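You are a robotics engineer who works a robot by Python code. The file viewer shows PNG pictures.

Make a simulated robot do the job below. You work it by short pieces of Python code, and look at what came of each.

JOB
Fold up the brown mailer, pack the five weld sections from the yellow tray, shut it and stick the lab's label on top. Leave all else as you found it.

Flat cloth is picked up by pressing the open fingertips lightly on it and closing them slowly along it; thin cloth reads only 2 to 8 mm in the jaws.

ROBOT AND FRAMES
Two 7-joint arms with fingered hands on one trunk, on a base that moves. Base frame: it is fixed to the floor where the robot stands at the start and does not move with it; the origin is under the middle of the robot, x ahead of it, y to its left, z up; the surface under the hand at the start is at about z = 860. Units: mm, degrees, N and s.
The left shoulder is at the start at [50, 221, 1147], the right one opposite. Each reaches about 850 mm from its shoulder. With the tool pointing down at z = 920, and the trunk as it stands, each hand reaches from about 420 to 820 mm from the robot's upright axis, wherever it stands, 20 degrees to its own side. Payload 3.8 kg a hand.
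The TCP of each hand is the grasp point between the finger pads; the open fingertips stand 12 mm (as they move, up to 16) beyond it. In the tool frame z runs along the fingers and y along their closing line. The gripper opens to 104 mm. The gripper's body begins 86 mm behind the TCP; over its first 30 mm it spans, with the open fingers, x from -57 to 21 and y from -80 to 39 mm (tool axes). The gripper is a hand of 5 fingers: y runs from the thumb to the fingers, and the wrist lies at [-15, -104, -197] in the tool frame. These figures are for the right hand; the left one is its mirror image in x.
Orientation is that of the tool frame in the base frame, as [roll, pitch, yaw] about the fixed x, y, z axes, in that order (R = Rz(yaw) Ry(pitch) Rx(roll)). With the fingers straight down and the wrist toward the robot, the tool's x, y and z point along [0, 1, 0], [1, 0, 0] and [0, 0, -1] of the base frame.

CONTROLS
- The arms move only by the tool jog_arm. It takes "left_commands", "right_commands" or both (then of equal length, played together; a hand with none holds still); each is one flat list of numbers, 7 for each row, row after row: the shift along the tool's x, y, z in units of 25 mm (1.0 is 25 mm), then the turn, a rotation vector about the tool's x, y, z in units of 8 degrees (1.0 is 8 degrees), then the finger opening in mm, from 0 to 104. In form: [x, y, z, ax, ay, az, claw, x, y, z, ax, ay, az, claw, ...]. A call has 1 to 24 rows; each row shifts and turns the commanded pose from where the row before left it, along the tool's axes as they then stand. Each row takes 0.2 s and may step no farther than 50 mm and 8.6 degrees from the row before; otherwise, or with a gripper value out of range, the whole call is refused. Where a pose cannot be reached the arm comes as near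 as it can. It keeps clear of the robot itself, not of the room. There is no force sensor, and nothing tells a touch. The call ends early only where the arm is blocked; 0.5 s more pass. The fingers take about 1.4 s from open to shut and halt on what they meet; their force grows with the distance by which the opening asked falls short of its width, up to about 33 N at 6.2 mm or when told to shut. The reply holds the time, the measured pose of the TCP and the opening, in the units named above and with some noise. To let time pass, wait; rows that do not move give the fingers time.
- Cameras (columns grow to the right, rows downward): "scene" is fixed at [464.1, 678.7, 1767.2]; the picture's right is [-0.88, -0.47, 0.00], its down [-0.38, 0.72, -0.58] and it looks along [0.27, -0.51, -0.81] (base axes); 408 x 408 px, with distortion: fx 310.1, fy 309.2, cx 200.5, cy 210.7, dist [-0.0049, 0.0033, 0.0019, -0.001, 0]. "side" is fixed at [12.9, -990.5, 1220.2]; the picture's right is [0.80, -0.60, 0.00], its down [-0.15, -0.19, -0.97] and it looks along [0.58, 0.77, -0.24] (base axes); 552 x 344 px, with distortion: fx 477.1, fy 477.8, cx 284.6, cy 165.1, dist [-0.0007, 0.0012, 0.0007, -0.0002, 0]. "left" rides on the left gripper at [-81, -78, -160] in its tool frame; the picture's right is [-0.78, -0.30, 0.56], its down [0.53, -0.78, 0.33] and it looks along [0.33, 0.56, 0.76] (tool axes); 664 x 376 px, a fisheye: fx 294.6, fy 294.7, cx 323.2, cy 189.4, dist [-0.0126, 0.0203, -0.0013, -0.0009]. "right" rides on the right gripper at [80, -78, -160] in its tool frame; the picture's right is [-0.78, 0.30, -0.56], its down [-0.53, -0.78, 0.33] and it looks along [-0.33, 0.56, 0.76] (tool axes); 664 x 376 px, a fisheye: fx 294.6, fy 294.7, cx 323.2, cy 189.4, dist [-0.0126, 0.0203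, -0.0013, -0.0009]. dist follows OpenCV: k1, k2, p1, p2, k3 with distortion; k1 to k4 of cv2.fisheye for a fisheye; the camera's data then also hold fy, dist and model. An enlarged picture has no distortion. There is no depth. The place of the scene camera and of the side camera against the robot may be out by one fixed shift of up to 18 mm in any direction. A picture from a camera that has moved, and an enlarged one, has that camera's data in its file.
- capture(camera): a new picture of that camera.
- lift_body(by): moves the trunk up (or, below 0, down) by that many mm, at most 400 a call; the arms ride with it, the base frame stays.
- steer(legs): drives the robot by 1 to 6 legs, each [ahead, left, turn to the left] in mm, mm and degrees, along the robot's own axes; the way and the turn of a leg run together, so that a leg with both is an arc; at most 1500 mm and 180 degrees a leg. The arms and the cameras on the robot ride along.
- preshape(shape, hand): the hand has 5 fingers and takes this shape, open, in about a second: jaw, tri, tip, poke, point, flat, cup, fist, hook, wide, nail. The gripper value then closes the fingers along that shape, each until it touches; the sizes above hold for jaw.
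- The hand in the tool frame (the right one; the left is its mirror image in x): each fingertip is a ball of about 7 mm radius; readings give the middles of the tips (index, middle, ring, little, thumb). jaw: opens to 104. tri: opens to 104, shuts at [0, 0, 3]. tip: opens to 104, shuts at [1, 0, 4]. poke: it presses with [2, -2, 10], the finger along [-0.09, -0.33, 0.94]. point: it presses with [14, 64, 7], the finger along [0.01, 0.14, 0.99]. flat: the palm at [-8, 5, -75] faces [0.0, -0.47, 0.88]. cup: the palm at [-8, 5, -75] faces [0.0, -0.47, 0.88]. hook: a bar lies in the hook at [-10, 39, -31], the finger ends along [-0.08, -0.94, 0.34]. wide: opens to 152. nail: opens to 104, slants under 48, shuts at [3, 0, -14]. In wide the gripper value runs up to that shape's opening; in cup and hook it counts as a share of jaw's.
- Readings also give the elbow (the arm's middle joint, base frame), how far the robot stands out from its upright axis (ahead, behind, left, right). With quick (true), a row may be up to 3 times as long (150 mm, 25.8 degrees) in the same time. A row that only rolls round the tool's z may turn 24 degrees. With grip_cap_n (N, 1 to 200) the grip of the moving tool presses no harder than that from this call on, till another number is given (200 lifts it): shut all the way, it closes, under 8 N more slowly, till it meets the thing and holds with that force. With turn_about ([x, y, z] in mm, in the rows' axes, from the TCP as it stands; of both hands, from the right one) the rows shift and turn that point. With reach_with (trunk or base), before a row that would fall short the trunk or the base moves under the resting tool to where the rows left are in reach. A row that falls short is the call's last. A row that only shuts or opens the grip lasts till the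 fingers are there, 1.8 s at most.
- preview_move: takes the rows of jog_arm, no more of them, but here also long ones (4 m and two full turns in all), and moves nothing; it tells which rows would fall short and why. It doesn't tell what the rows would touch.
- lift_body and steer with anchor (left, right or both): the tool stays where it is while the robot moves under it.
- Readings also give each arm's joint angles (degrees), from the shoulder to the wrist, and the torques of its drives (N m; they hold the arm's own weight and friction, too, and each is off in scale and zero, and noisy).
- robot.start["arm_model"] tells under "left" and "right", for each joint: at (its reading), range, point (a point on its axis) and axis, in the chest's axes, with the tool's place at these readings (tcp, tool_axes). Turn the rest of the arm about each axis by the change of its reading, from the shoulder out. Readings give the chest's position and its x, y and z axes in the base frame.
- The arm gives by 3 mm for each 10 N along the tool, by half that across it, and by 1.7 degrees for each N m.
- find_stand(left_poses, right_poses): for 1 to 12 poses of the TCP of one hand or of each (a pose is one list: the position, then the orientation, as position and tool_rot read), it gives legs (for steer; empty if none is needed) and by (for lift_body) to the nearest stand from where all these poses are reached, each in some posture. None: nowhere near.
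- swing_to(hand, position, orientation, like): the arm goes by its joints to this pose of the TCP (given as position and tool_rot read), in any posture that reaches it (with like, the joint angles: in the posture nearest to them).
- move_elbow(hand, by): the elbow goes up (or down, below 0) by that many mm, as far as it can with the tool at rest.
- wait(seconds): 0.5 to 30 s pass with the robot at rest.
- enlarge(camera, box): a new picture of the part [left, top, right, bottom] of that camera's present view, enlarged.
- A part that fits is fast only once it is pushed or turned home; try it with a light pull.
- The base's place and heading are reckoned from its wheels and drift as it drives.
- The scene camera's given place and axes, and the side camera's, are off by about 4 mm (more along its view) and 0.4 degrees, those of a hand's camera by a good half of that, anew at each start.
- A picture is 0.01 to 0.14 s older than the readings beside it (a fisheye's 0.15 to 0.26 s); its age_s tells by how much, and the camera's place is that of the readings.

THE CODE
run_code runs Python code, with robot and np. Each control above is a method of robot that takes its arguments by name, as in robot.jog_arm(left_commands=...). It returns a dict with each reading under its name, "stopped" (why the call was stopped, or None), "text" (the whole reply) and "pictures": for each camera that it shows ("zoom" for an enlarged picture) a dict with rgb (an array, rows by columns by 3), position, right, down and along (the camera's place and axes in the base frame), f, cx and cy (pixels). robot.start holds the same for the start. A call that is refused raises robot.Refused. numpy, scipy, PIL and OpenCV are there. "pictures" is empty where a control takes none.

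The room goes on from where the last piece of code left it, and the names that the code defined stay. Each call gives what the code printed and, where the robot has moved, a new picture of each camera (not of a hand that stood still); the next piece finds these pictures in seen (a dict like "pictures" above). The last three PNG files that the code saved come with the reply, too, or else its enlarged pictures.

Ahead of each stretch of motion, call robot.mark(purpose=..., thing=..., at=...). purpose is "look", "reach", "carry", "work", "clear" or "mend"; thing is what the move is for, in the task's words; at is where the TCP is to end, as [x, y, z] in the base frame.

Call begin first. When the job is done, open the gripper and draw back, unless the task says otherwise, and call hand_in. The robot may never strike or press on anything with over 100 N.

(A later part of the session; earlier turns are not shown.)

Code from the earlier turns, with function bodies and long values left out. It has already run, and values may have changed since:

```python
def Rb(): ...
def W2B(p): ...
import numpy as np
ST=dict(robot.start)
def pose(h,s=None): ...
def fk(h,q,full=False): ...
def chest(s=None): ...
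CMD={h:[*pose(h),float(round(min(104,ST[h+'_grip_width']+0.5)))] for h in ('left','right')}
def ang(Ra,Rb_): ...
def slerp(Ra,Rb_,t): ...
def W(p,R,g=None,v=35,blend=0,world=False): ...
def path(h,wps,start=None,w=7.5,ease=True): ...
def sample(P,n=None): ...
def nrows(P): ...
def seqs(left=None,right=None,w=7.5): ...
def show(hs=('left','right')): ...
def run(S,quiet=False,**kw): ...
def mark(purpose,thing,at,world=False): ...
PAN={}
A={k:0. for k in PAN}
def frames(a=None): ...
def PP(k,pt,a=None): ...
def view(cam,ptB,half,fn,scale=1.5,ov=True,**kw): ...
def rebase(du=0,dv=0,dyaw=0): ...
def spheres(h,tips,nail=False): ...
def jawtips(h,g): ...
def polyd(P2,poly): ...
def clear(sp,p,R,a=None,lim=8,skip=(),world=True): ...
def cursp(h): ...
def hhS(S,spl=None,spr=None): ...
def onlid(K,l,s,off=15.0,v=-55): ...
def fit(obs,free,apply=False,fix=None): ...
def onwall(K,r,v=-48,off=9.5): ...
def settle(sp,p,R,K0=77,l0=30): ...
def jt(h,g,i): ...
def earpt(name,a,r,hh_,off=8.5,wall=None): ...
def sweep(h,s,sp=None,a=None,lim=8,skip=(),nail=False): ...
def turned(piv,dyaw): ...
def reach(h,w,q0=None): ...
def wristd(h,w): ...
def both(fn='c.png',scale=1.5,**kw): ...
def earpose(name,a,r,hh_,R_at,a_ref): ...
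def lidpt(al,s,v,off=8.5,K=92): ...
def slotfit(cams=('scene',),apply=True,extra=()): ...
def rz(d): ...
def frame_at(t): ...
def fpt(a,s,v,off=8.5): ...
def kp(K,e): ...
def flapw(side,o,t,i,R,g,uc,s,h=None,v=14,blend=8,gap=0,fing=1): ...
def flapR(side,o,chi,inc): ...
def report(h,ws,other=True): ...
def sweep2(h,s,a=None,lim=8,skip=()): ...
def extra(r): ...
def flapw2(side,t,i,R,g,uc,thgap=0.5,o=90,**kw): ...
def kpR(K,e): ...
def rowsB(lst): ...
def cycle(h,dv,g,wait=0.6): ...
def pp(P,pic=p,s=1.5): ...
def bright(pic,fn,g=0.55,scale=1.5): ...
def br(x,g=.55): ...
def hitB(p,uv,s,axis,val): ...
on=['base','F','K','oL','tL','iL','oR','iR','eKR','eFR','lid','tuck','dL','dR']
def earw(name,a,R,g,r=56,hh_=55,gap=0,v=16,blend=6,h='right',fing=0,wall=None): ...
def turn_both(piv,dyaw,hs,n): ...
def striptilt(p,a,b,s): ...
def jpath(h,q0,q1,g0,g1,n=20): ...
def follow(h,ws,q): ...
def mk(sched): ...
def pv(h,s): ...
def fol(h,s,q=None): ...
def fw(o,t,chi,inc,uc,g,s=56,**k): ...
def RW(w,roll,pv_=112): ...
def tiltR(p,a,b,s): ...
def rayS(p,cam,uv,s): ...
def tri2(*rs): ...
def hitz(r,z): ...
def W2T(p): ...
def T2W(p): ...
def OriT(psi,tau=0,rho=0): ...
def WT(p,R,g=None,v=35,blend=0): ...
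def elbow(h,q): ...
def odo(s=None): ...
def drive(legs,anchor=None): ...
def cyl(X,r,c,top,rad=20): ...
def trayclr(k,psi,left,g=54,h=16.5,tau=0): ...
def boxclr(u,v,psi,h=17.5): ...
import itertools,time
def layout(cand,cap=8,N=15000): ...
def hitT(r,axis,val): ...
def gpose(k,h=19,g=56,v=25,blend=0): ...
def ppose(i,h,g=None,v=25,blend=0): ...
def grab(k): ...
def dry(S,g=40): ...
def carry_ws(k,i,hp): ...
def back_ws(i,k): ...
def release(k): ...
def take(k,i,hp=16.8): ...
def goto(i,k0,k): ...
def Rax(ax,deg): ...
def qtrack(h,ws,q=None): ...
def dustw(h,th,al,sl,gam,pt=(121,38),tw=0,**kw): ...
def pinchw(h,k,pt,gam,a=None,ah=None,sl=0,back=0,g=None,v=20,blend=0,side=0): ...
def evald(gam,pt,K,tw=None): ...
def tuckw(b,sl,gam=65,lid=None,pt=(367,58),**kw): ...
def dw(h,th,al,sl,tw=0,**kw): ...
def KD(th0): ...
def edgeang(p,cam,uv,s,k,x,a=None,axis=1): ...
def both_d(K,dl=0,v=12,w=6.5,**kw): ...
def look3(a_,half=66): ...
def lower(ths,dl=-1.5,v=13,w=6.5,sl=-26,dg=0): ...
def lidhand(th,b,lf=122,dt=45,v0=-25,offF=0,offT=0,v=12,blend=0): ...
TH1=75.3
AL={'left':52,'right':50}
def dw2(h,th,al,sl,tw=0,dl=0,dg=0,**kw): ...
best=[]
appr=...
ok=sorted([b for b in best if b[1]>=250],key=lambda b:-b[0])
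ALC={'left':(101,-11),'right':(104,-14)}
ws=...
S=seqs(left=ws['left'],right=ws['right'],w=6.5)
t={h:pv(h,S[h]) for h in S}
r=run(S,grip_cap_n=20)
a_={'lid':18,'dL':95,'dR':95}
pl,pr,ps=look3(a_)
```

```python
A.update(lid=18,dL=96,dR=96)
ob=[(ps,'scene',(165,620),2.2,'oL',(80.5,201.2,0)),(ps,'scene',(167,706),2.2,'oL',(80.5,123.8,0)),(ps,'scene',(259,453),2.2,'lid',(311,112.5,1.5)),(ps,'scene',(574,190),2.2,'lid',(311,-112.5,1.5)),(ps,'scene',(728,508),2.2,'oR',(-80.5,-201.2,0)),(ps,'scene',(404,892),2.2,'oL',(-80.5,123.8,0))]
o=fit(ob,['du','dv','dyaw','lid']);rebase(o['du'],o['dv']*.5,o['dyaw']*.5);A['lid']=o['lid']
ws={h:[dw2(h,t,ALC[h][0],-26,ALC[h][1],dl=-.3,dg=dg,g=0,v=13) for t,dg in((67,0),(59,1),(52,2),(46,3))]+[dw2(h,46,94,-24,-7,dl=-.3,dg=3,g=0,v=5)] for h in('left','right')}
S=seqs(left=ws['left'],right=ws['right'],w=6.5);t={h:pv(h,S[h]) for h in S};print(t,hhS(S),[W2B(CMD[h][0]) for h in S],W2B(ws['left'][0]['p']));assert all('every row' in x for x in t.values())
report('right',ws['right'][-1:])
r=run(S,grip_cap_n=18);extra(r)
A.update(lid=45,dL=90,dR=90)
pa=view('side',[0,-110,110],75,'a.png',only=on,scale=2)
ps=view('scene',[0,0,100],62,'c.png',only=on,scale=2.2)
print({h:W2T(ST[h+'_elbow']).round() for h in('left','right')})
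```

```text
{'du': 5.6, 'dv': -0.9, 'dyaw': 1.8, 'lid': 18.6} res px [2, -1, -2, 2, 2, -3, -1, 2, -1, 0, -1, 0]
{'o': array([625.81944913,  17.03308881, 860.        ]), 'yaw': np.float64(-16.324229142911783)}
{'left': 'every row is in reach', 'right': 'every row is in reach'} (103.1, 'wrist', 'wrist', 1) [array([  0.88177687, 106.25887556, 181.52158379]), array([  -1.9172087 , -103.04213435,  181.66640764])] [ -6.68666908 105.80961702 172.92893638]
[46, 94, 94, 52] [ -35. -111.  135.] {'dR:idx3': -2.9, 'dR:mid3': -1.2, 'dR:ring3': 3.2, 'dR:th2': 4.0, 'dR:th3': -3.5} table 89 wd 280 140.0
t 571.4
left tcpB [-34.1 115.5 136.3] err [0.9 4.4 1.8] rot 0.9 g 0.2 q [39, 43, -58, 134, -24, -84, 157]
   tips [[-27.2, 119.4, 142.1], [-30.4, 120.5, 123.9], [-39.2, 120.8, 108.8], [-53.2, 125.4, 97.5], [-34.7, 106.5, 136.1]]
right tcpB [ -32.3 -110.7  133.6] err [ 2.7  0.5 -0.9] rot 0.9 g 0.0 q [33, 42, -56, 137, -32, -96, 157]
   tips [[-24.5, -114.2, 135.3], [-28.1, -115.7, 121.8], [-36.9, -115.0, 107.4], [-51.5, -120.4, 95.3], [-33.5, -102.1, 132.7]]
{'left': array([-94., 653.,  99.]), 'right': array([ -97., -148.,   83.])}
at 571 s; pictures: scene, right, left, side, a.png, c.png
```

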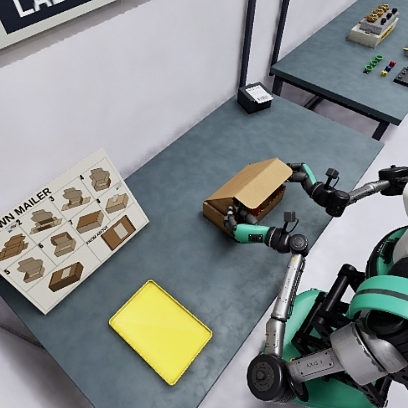

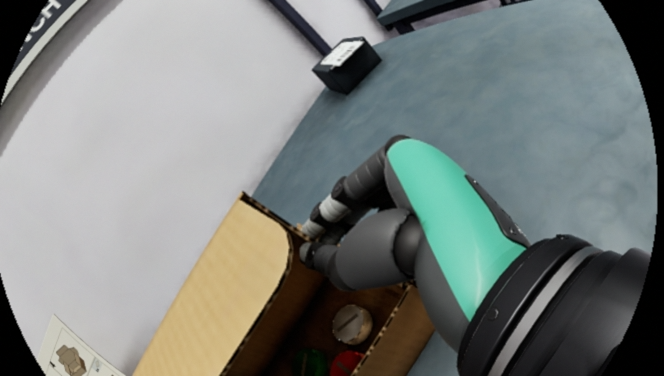

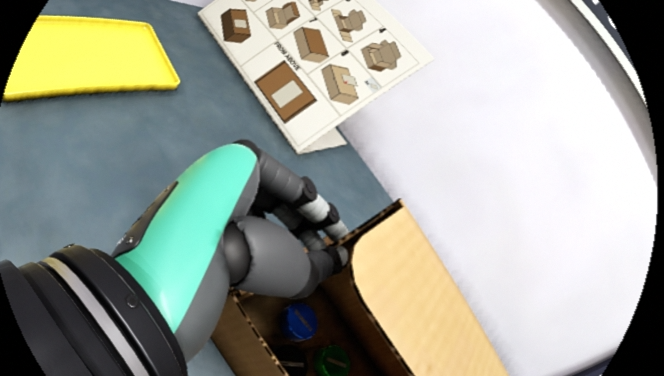

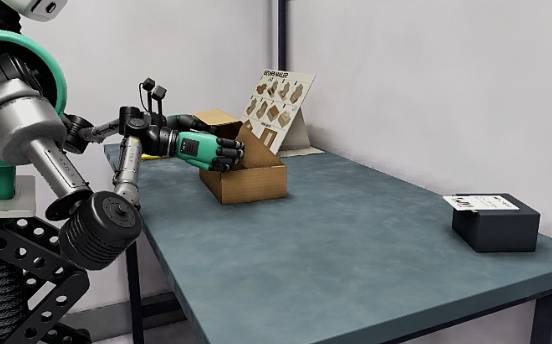

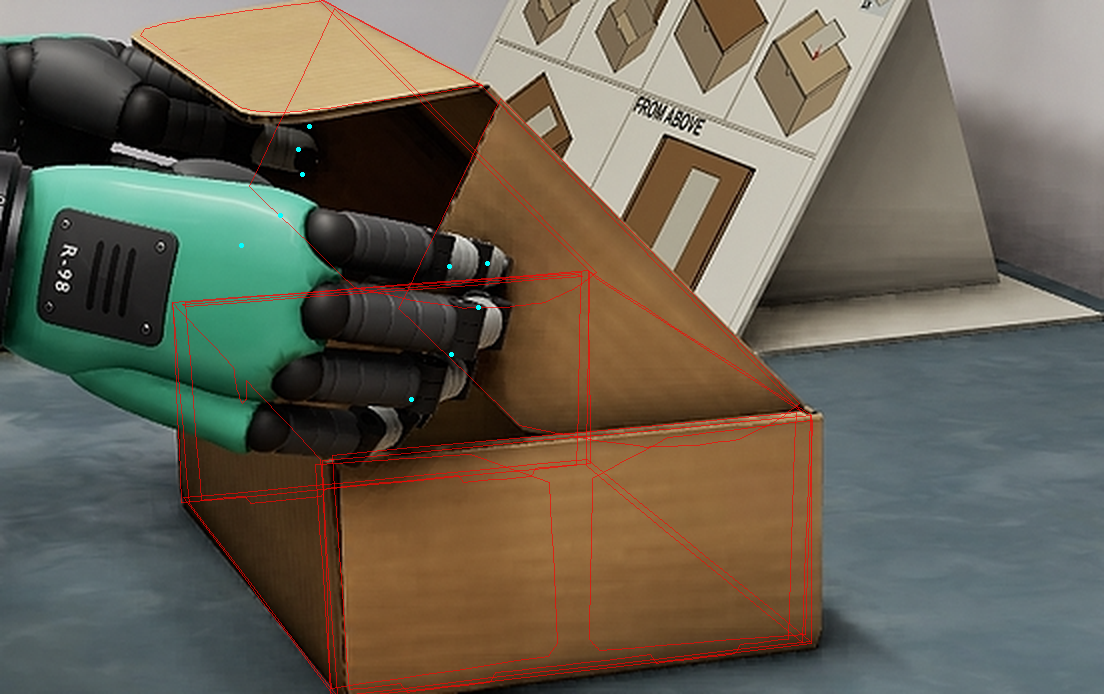

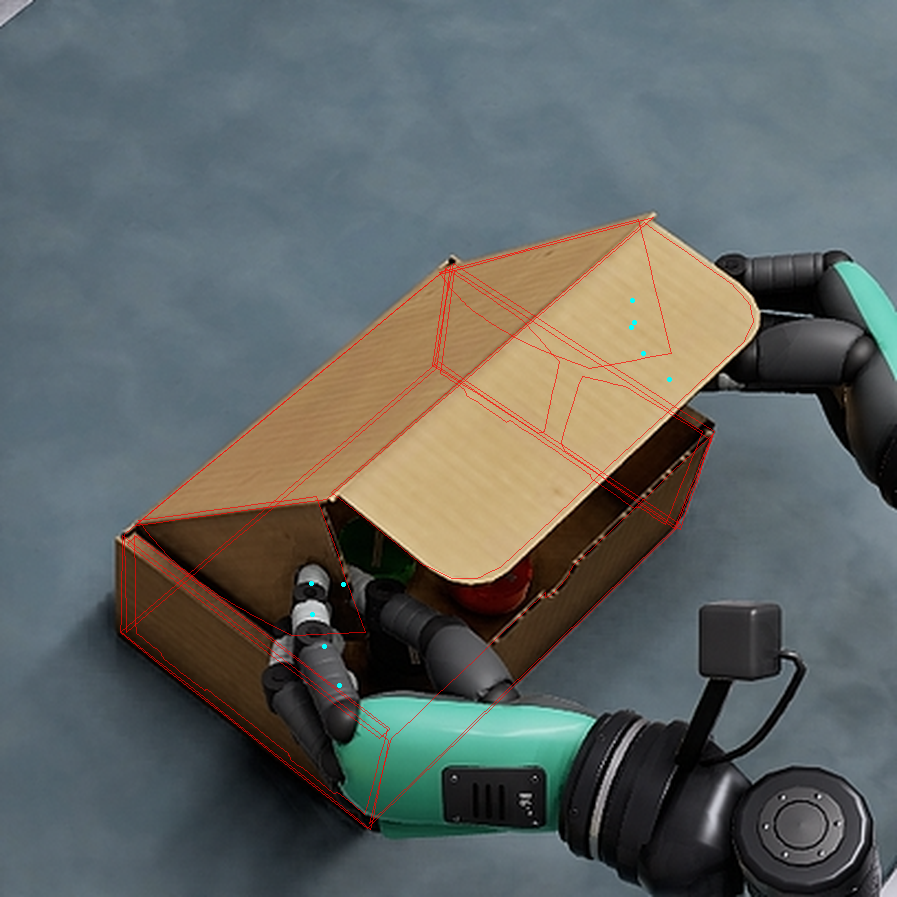

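```python
ob=[(ps,'scene',(116,539),2.2,'oL',(80.5,201.2,0)),(ps,'scene',(118,631),2.2,'oL',(80.5,123.8,0)),(ps,'scene',(329,500),2.2,'lid',(311,112.5,1.5)),(ps,'scene',(655,214),2.2,'lid',(311,-112.5,1.5)),(ps,'scene',(715,427),2.2,'oR',(-80.5,-201.2,0)),(ps,'scene',(370,829),2.2,'oL',(-80.5,123.8,0)),(ps,'scene',(455,258),2.2,'oR',(80.5,-201.2,0))]
o=fit(ob,['du','dv','dyaw','lid'],apply=True);A.update(dL=88,dR=88);TH=92-A['lid']
def elbs(h,s,q=None):
    c,Rc=chest();return [W2T(c+Rc@fk(h,x[:7],True)[3][3]).round().astype(int).tolist() for x in fol(h,s,q)]
p0=W2B(CMD['left'][0]);R0=Rb().T@CMD['left'][1]
hov=lidhand(TH,52,v0=-20,offF=24,offT=26,v=30,blend=10);land=lidhand(TH,52,v0=-20,offF=0,offT=4,v=9);Rh=Rb().T@hov['R']
print(ang(R0,Rh),W2B(hov['p']),W2B(land['p']),land['g'],land['tau'])
wsL=[W(p0+[0,1.5,0]-R0[:,2]*32,R0,22,v=14,blend=10),W([-78,172,160],slerp(R0,Rh,.12),26,v=28,blend=25),W([-62,160,250],slerp(R0,Rh,.5),45,v=40,blend=45),W(W2B(hov['p'])+[0,25,22],slerp(R0,Rh,.97),hov['g'],v=40,blend=20),hov]
sL=sample(path('left',wsL,start=[CMD['left'][0]+Rb()@np.array([0,1.5,0]),CMD['left'][1],22.]))
print(len(sL),sweep2('left',sL,lim=12,skip=('base',)),hhS({'left':sL}),pv('left',sL[:24]));print(fol('left',sL)[::4],fol('left',sL)[-1]);print(elbs('left',sL)[::3])
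```

```text
{'du': 1.2, 'dv': -1.4, 'dyaw': 0.3, 'lid': 46.0} res px [3, -1, -1, 2, 0, -1, -2, 2, 2, -3, -2, 1, 0, -1]
{'o': array([626.57757136,  15.3522406 , 860.        ]), 'yaw': np.float64(-16.024229142911782)}
106.62022778186446 [-24.92070321 -20.         207.08059173] [-32.34377364 -20.         187.88225331] 63.91645189764165 -18.023137860323782
18 {'dL:idx3': (9.5, 0), 'dL:mid3': (9.7, 0), 'dL:th3': (6.4, 0), 'table': (89.9, 0, 'lit3')} (87.9, 'idx3', 'th3', 17) left hand would fall short: row 4, 5, 6, 7, 8, 9 (row 4: joint 4 at its end (1 is at the shoulder); short by 20.0 mm and 5.0 degrees; another posture of the arm reaches t
[[38, 44, -58, 136, -24, -83, 157, 0], [30, 59, -33, 144, 7, -72, 135, 18], [55, 54, -28, 136, 47, -87, 98, 0], [80, 33, -44, 113, 57, -103, 76, 0], [93, 9, -58, 82, 61, -109, 56, 0]] [93, 7, -60, 80, 60, -108, 56, 0]
[[-103, 658, 99], [-139, 708, 141], [-128, 716, 162], [-53, 688, 194], [21, 617, 229], [61, 529, 270]]
at 571 s; pictures: scene, side
```

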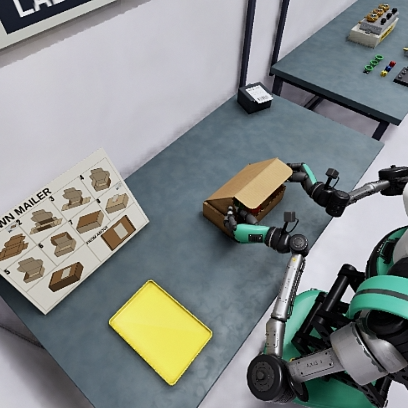

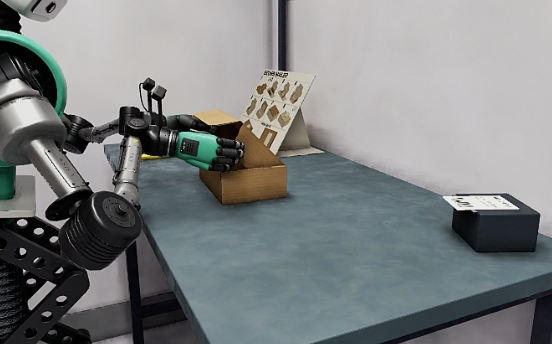

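```python
SPC={}
def spg(h,g):
    k=(h,int(round(g/4)))
    if k not in SPC: SPC[k]=spheres(h,jawtips(h,k[1]*4))
    return SPC[k]
PK_=('F','K','lid','tuck','dL','dR','oL','oR','tL','tR','iL','iR')
def fastclr(h,s,a=None):
    F=frames(a);X=np.vstack([W2B(spg(h,g)[0][:,:3]@R.T+p) for p,R,g in s]);r=np.concatenate([spg(h,g)[0][:,3] for p,R,g in s]);m=(X[:,2]-r).min()
    for k in PK_:
        Q=(X-F[k][:3,3])@F[k][:3,:3];near=np.abs(Q[:,2]-1.5)-r<15
        if near.any(): m=min(m,(np.hypot(polyd(Q[near,:2],PAN[k][3]),np.maximum(0,np.abs(Q[near,2]-1.5)-1.5))-r[near]).min())
    return m
def optim(h,mk,x0,sig,start,n=400,wdmin=256,skip0=1,skip1=0,cap=10,a=None,seed=0):
    rs=np.random.RandomState(seed)
    def sc(x):
        P=path(h,mk(x),start=start);s=sample(P,2*nrows(P));ss=s[skip0*2:len(s)-2*skip1]
        c=fastclr(h,ss,a);wd=min(wristd(h,dict(p=p,R=R)) for p,R,g in s);L=sum(np.linalg.norm(s[i+1][0]-s[i][0]) for i in range(len(s)-1))
        return min(c,cap)+min(0,wd-wdmin)*1.0-L*0.01-P[0]*0.05,(round(c,1),wd,round(L),nrows(P))
    x=np.array(x0,float);b,inf=sc(x)
    for i in range(n):
        y=x+np.array(sig)*rs.randn(len(x))*(rs.rand(len(x))<.4)*(1-.7*i/n);v,j=sc(y)
        if v>b: x,b,inf=y,v,j
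    print(x.round(2).tolist(),inf);return x
def mkL(x):
    return [W(p0+[0,1.5,0]-R0[:,2]*x[0],R0,22,v=13,blend=8),W(x[1:4],Rax([0,1,0],x[12])@slerp(R0,Rh,np.clip(x[4],0,1)),24,v=25,blend=20),W(x[5:8],slerp(R0,Rh,np.clip(x[8],0,1)),40,v=40,blend=40),W(W2B(hov['p'])+x[9:12],slerp(R0,Rh,.97),hov['g'],v=40,blend=20),hov]
stL=[CMD['left'][0]+Rb()@np.array([0,1.5,0]),CMD['left'][1],22.]
t0=time.time();xL=optim('left',mkL,[24,-50,165,140,.08,-10,190,220,.5,0,30,20,0],[3,8,8,8,.05,15,15,15,.08,6,8,6,4],stL);print(time.time()-t0)
sL=sample(path('left',mkL(xL),start=stL))
print(len(sL),sweep2('left',sL,lim=12,skip=('base',)),hhS({'left':sL}),pv('left',sL[:24]));print(fol('left',sL)[::4],fol('left',sL)[-1]);print(elbs('left',sL)[::3])
```

```text
[24.68, -43.33, 141.81, 174.68, -0.13, -45.63, 144.66, 198.74, 0.61, -7.3, 50.48, 18.33, 0.53] (np.float64(7.8), 263, 247, 19)
24.223307371139526
19 {'dL:idx3': (9.3, 0), 'dL:mid3': (9.5, 0), 'dL:th3': (6.5, 0), 'tuck:th2': (8.3, 3), 'tuck:th3': (8.1, 11), 'lid:mid3': (11.0, 13), 'table': (89.8, 0, 'lit3')} (87.9, 'idx3', 'th3', 18) every row is in reach
[[38, 44, -58, 136, -24, -83, 157, 0], [46, 55, -49, 141, 2, -79, 143, 0], [61, 59, -45, 135, 40, -76, 109, 0], [79, 45, -51, 118, 60, -92, 79, 0], [95, 18, -62, 89, 67, -106, 59, 0]] [97, 9, -65, 80, 66, -105, 58, 0]
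[[-103, 658, 99], [-105, 689, 134], [-98, 712, 183], [-70, 707, 212], [-14, 665, 233], [47, 577, 275], [67, 496, 296]]
at 571 s; pictures: scene, side
```

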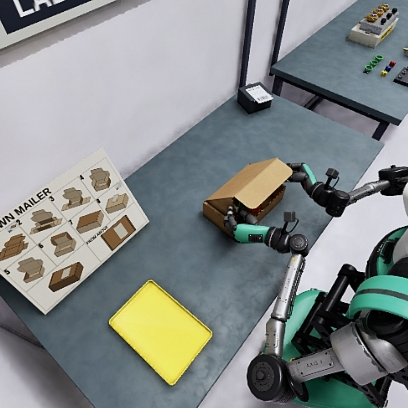

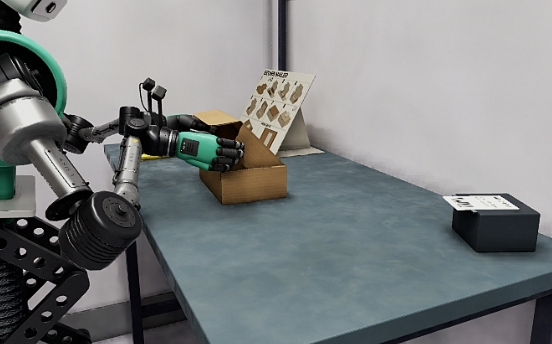

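```python
mark('clear','mailer left dust flap',mkL(xL)[0]['p'],world=True)
st0=(stL[0],stL[1],22.)
r=run({'left':[st0,st0,st0]+sample(path('left',mkL(xL)[:1],start=stL))},grip_cap_n=200);extra(r);show(['right'])
pa=view('side',[0,-110,110],75,'a.png',only=on,scale=2)
ps=view('scene',[0,0,100],62,'c.png',only=on,scale=2.2)
```

```text
t 573.5
left tcpB [-55.4 126.4 141.8] err [1.7 1.3 1.8] rot 0.4 g 22.0 q [34, 46, -54, 139, -24, -83, 155]
   tips [[-42.2, 141.3, 145.6], [-47.4, 140.9, 129.8], [-53.6, 144.6, 113.1], [-66.2, 151.2, 102.2], [-61.3, 108.1, 142.5]]
right tcpB [ -35.7 -107.6  134.3] err [ 1.1  2.  -0.2] rot 0.3 g 0.0 q [33, 42, -56, 137, -32, -95, 157]
   tips [[-29.1, -110.8, 136.9], [-31.4, -112.6, 122.6], [-39.6, -113.6, 107.8], [-54.6, -117.6, 96.0], [-37.2, -100.8, 132.9]]
at 574 s; pictures: scene, left, side, a.png, c.png
```

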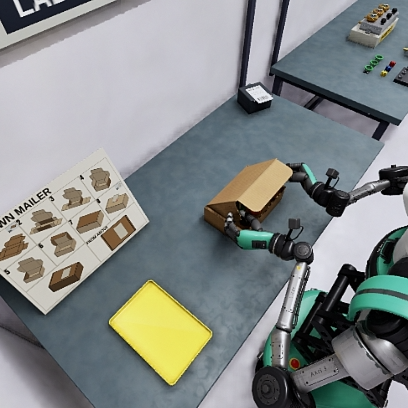

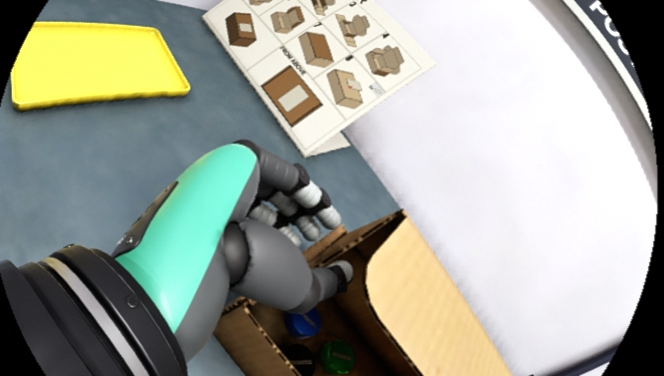

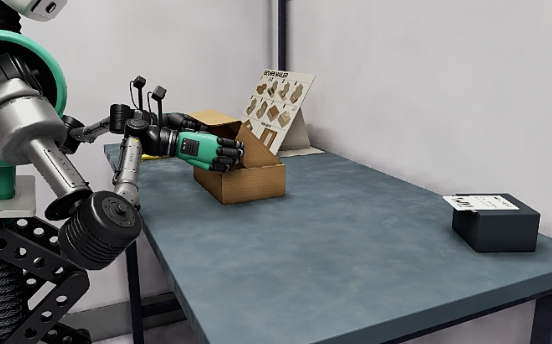

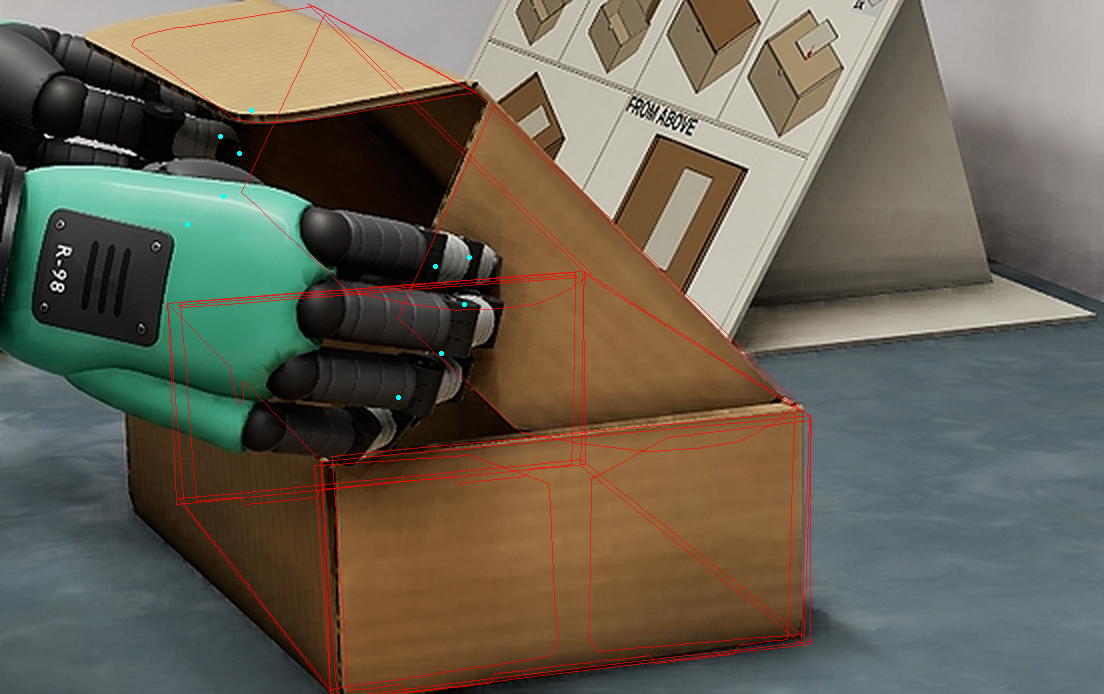

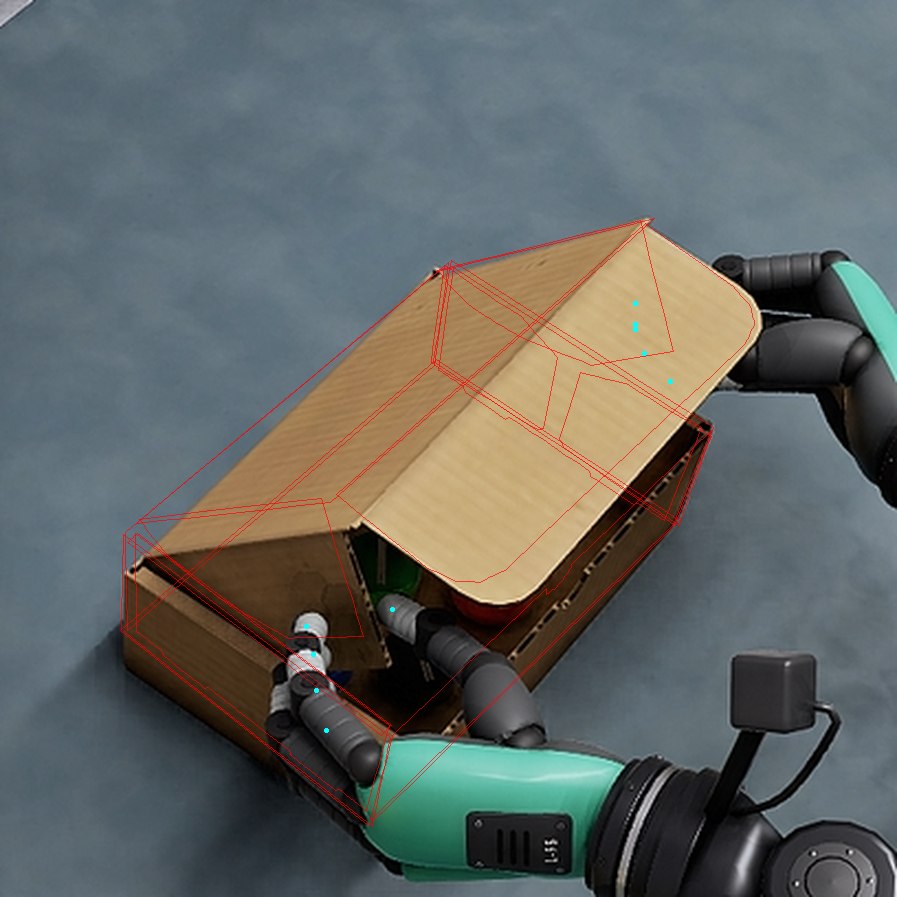

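```python
ps=view('scene',[0,0,100],62,'c.png',ov=False,scale=2.2)
pl=view('left',PP('dL',[270,140,1.5]),90,'a.png',ov=False,scale=1.3);bright(pl,'a.png',g=.6,scale=1.3)
pr=view('right',PP('dR',[270,-140,1.5]),110,'b.png',ov=False,scale=1.3);bright(pr,'b.png',g=.6,scale=1.3)
```

```text
at 574 s; pictures: c.png, a.png, b.png
```

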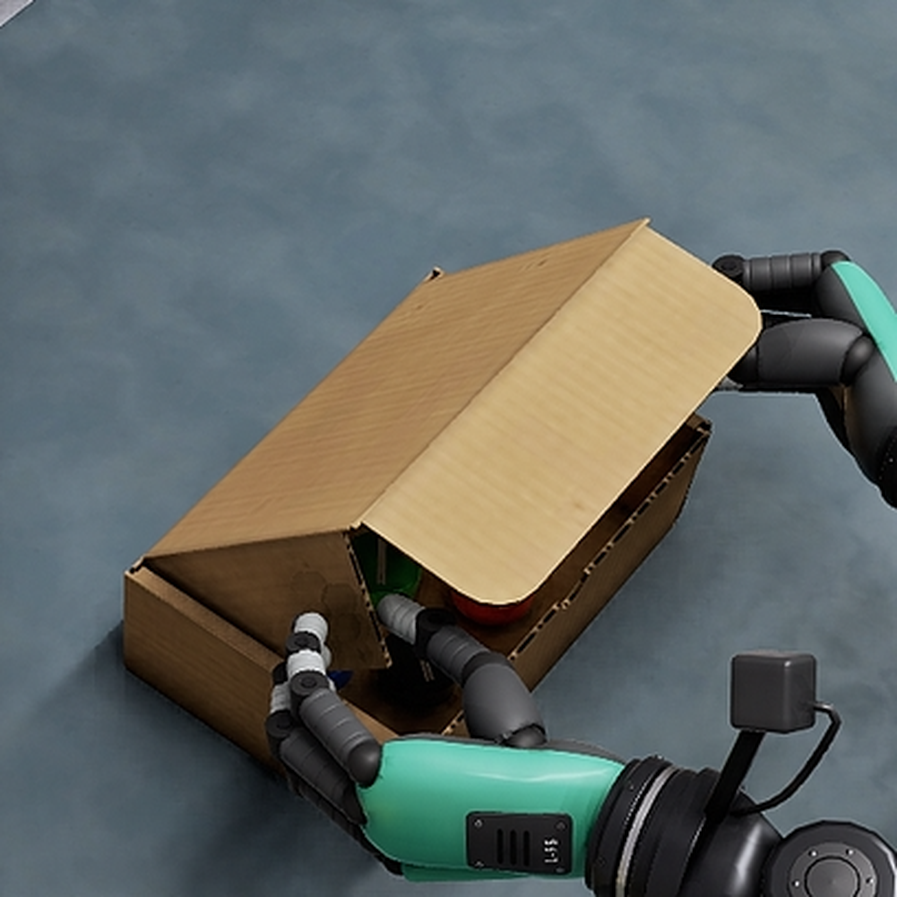

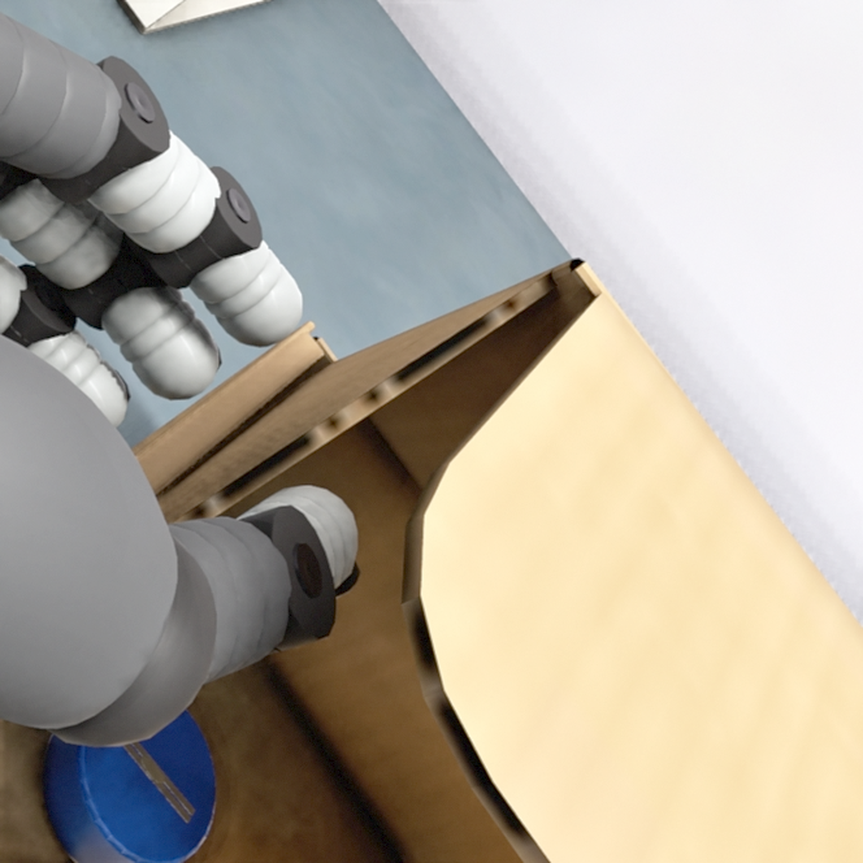

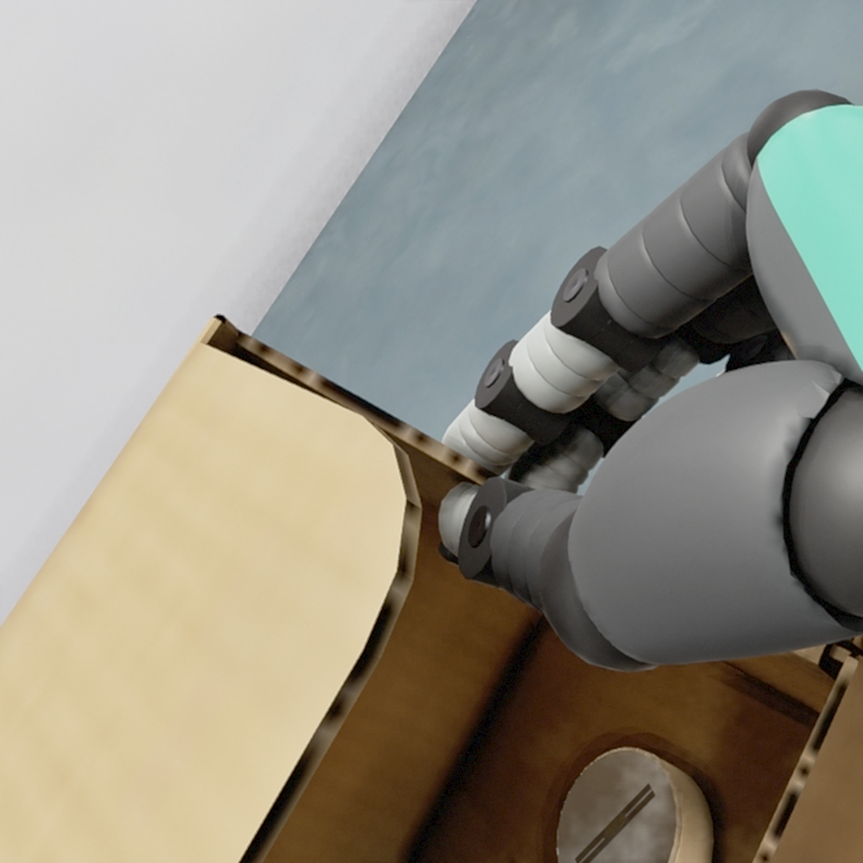

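```python
ob=[(ps,'scene',(125,573),2.2,'oL',(80.5,201.2,0)),(ps,'scene',(126,667),2.2,'oL',(80.5,123.8,0)),(ps,'scene',(352,527),2.2,'lid',(311,112.5,1.5)),(ps,'scene',(647,220),2.2,'lid',(311,-112.5,1.5)),(ps,'scene',(712,424),2.2,'oR',(-80.5,-201.2,0)),(ps,'scene',(439,268),2.2,'oR',(80.5,-201.2,0)),(ps,'scene',(388,666),2.2,'dL',(280.5,181,1.5))]
o=fit(ob,['du','dv','dyaw','lid','dL'],apply=True)
pc=CMD['right'][0]+CMD['right'][1]@np.array([-1,-.5,3.3])
def rotR(deg,n): 
    return [(pc+Rax([0,0,1],deg*t)@(CMD['right'][0]-pc),Rax([0,0,1],deg*t)@CMD['right'][1],0.) for t in np.linspace(0,1,n+1)[1:]]
sR=rotR(-11,3);print(sweep2('right',sR,lim=12,skip=('base','dR')),pv('right',sR),fol('right',sR)[-1],hhS({'right':sR}),elbs('right',sR)[-1])
print(clear(cursp('left'),*pose('left'),lim=12))
```

```text
{'du': -7.6, 'dv': 6.3, 'dyaw': 4.2, 'lid': 46.2, 'dL': 87.5} res px [3, 0, 0, 0, 0, 0, -1, 2, 1, -1, -1, 1, -2, -2]
{'o': array([621.0119451,  23.5053875, 860.       ]), 'yaw': np.float64(-11.824229142911783)}
{'oR:lit3': (9.8, 1), 'tR:lit3': (8.3, 2), 'iR:lit3': (10.3, 2), 'table': (88.7, 0, 'lit3')} every row is in reach [35, 33, -58, 132, -39, -107, 155, 0] (86.5, 'wrist', 'wrist', 2) [-81, -107, 66]
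{'dL:th3': 1.0}
at 574 s; pictures: scene, side
```

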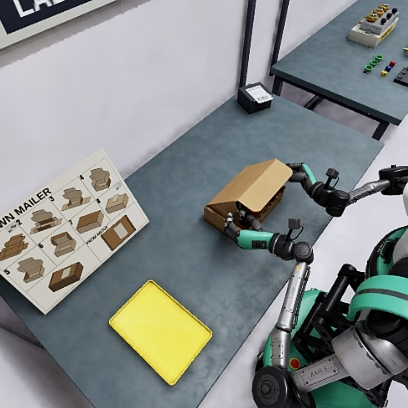

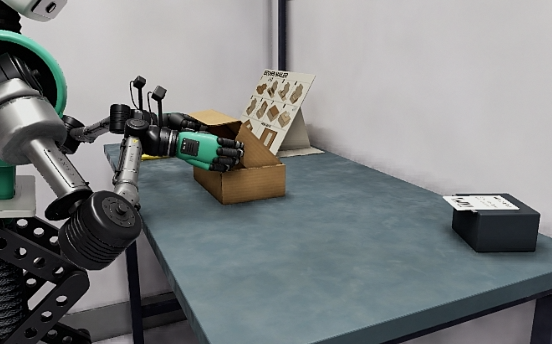

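```python
mark('mend','mailer right dust flap',sR[-1][0],world=True)
r=run({'right':sR},grip_cap_n=12);extra(r);print(W2T(ST['right_elbow']).round())
ps=view('scene',[0,0,100],62,'c.png',only=on,scale=2.2)
pl=view('left',PP('dL',[270,140,1.5]),90,'a.png',ov=False,scale=1.3);bright(pl,'a.png',g=.6,scale=1.3)
```

```text
t 575.3
right tcpB [ -35.9 -110.1  135.5] err [1.9 2.8 1. ] rot 0.4 g 0.0 q [31, 30, -55, 132, -43, -104, 152]
   tips [[-30.1, -115.0, 140.3], [-33.2, -116.1, 123.8], [-40.7, -115.2, 108.1], [-57.0, -114.8, 97.3], [-33.7, -103.5, 134.9]]
[-92. -95.  53.]
at 575 s; pictures: scene, right, side, c.png, a.png
```

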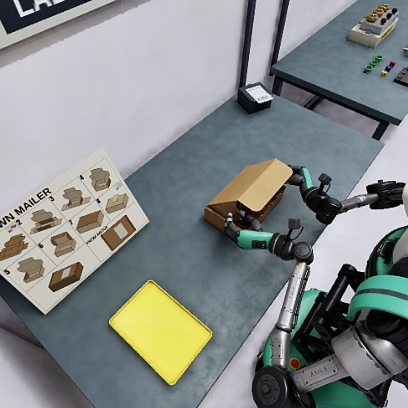

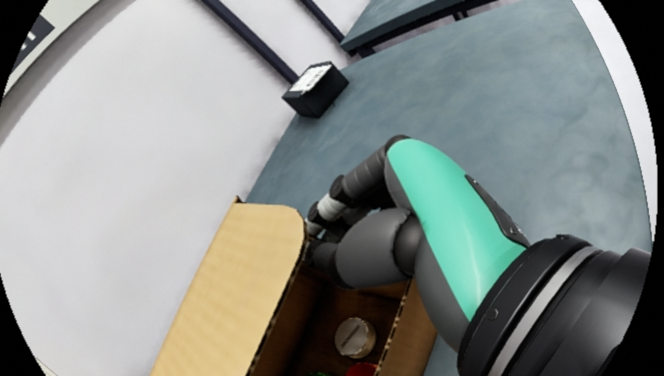

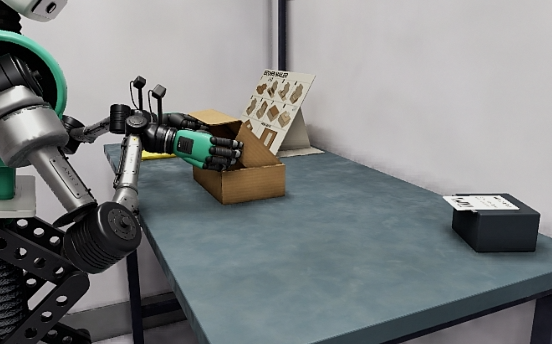

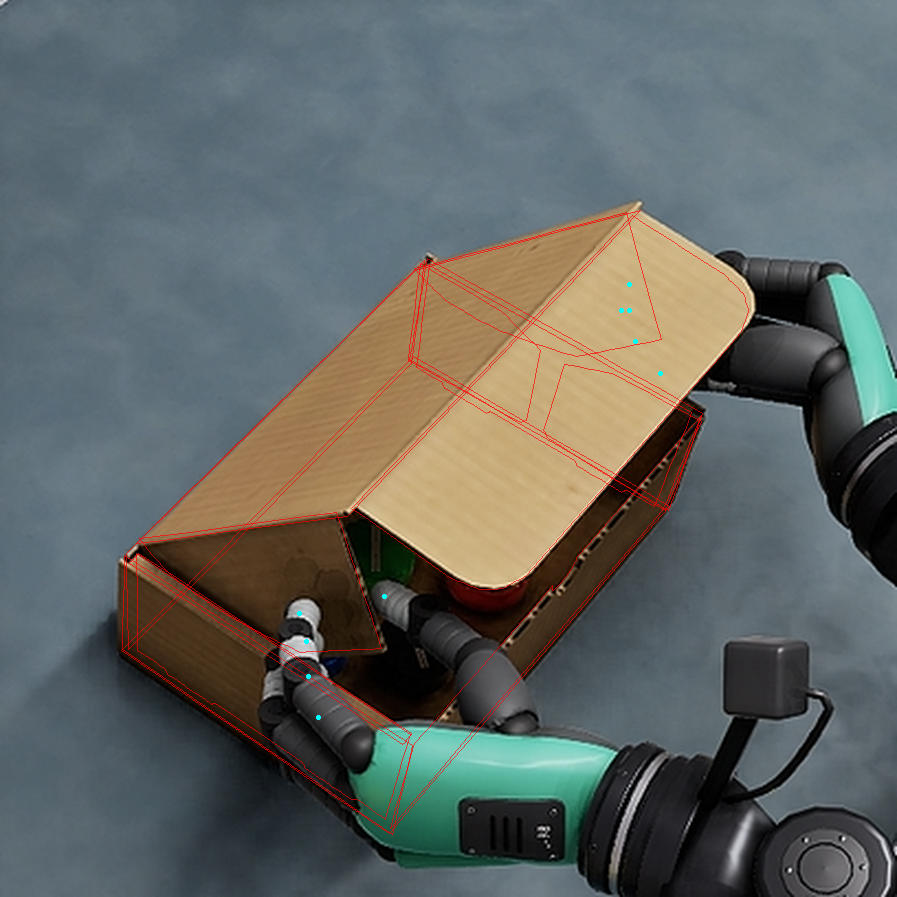

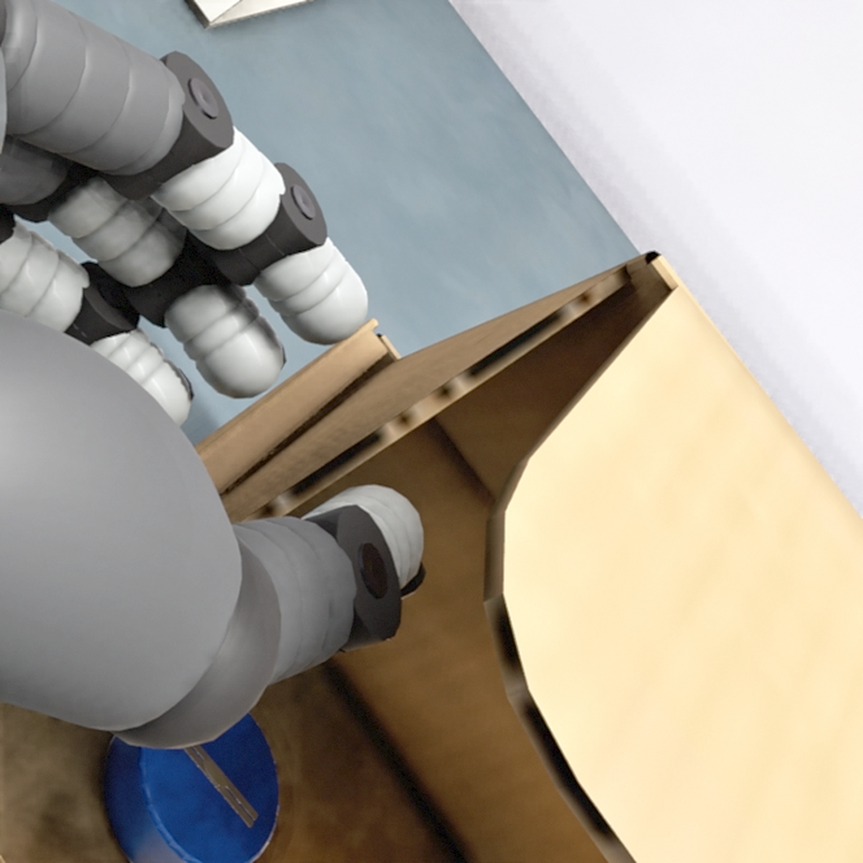

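```python
rebase(0,-1,0.3);A.update(lid=46,dL=88,dR=88);TH=46
p0=W2B(CMD['left'][0]);R0=Rb().T@CMD['left'][1];stL=list(CMD['left'])
hov=lidhand(TH,52,v0=-20,offF=22,offT=24,v=30,blend=10);Rh=Rb().T@hov['R'];print(p0,wristd('left',dict(p=CMD['left'][0],R=CMD['left'][1])))
def mkL(x):
    return [W(p0+x[13:16],R0,22,v=12,blend=8),W(x[1:4],Rax([0,1,0],x[12])@slerp(R0,Rh,np.clip(x[4],0,1)),24,v=22,blend=20),W(x[5:8],slerp(R0,Rh,np.clip(x[8],0,1)),40,v=40,blend=40),W(W2B(hov['p'])+x[9:12],slerp(R0,Rh,.97),hov['g'],v=40,blend=20),hov]
xL=optim('left',mkL,[0,-48,148,178,0,-45,155,205,.6,-7,50,22,0,-12,1,10],[0,6,6,6,.05,12,12,12,.08,6,8,6,4,4,3,4],stL,n=600,cap=12,wdmin=255,skip0=1)
sL=sample(path('left',mkL(xL),start=stL))
print(len(sL),sweep2('left',sL,lim=13,skip=('base',)),hhS({'left':sL}),pv('left',sL[:24]));print(fol('left',sL)[::4],fol('left',sL)[-1]);print(elbs('left',sL)[::3])
```

```text
{'o': array([620.80703513,  22.52660668, 860.        ]), 'yaw': np.float64(-11.524229142911782)}
[-40.05279234 123.28020527 139.97572343] 274
[0.0, -34.5, 151.04, 174.63, 0.64, -33.11, 122.05, 205.69, 0.73, -17.45, 77.66, 19.95, 11.11, -6.37, -4.69, 9.34] (np.float64(9.8), 255, 231, 18)
18 {'dL:idx3': (11.9, 0), 'dL:mid3': (12.4, 0), 'dL:th3': (5.9, 0), 'tuck:th2': (10.3, 2), 'tuck:th3': (10.6, 11), 'lid:idx3': (12.1, 11), 'table': (98.7, 0, 'lit3')} (84.6, 'wrist', 'wrist', 0) every row is in reach
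[[34, 45, -54, 140, -25, -84, 155, 0], [46, 57, -43, 141, 21, -79, 128, 0], [64, 53, -42, 127, 55, -87, 95, 0], [83, 36, -51, 110, 63, -104, 72, 0], [94, 12, -61, 86, 64, -109, 63, 0]] [94, 9, -62, 83, 63, -108, 62, 0]
[[-116, 662, 95], [-108, 700, 149], [-87, 707, 185], [-43, 684, 205], [17, 628, 241], [60, 537, 278]]
at 575 s; pictures: scene, side
```

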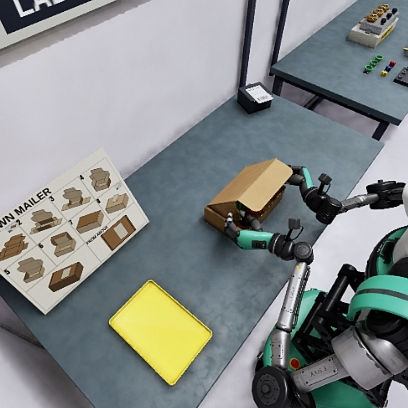

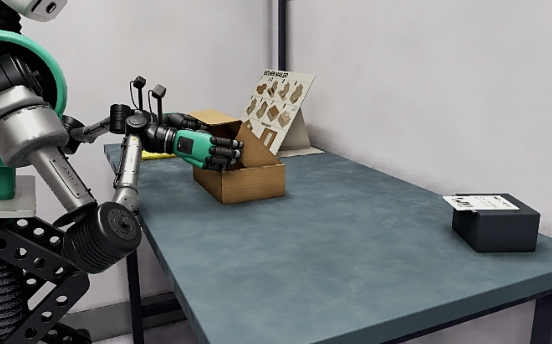

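```python
mark('reach','mailer lid',lidhand(TH,52,v0=-20,offT=4)['p'],world=True)
r=run({'left':sL});extra(r);show(['right'])
pa=view('side',[0,-60,150],75,'a.png',only=on,scale=2)
ps=view('scene',[0,0,110],62,'c.png',only=on,scale=2.2)
pl=view('left',[-20,-20,170],150,'b.png',only=['lid','tuck','F'],scale=1.2)
```

```text
t 579.4
left tcpB [-23.3 -18.  206.3] err [2.3 2.  0.9] rot 0.4 g 85.0 q [102, 12, -71, 82, 72, -102, 64]
   tips [[21.3, -23.6, 188.0], [22.0, -7.3, 187.3], [22.1, 10.9, 191.0], [27.0, 24.1, 205.1], [-72.5, -18.2, 218.4]]
right tcpB [ -36.3 -109.   133.2] err [ 2.2  2.8 -1.3] rot 0.3 g 0.0 q [32, 30, -55, 132, -43, -104, 151]
   tips [[-29.6, -113.5, 137.7], [-33.5, -115.0, 121.5], [-41.0, -113.3, 106.9], [-57.3, -113.5, 94.9], [-34.1, -102.4, 132.6]]
at 579 s; pictures: scene, left, side, a.png, c.png, b.png
```

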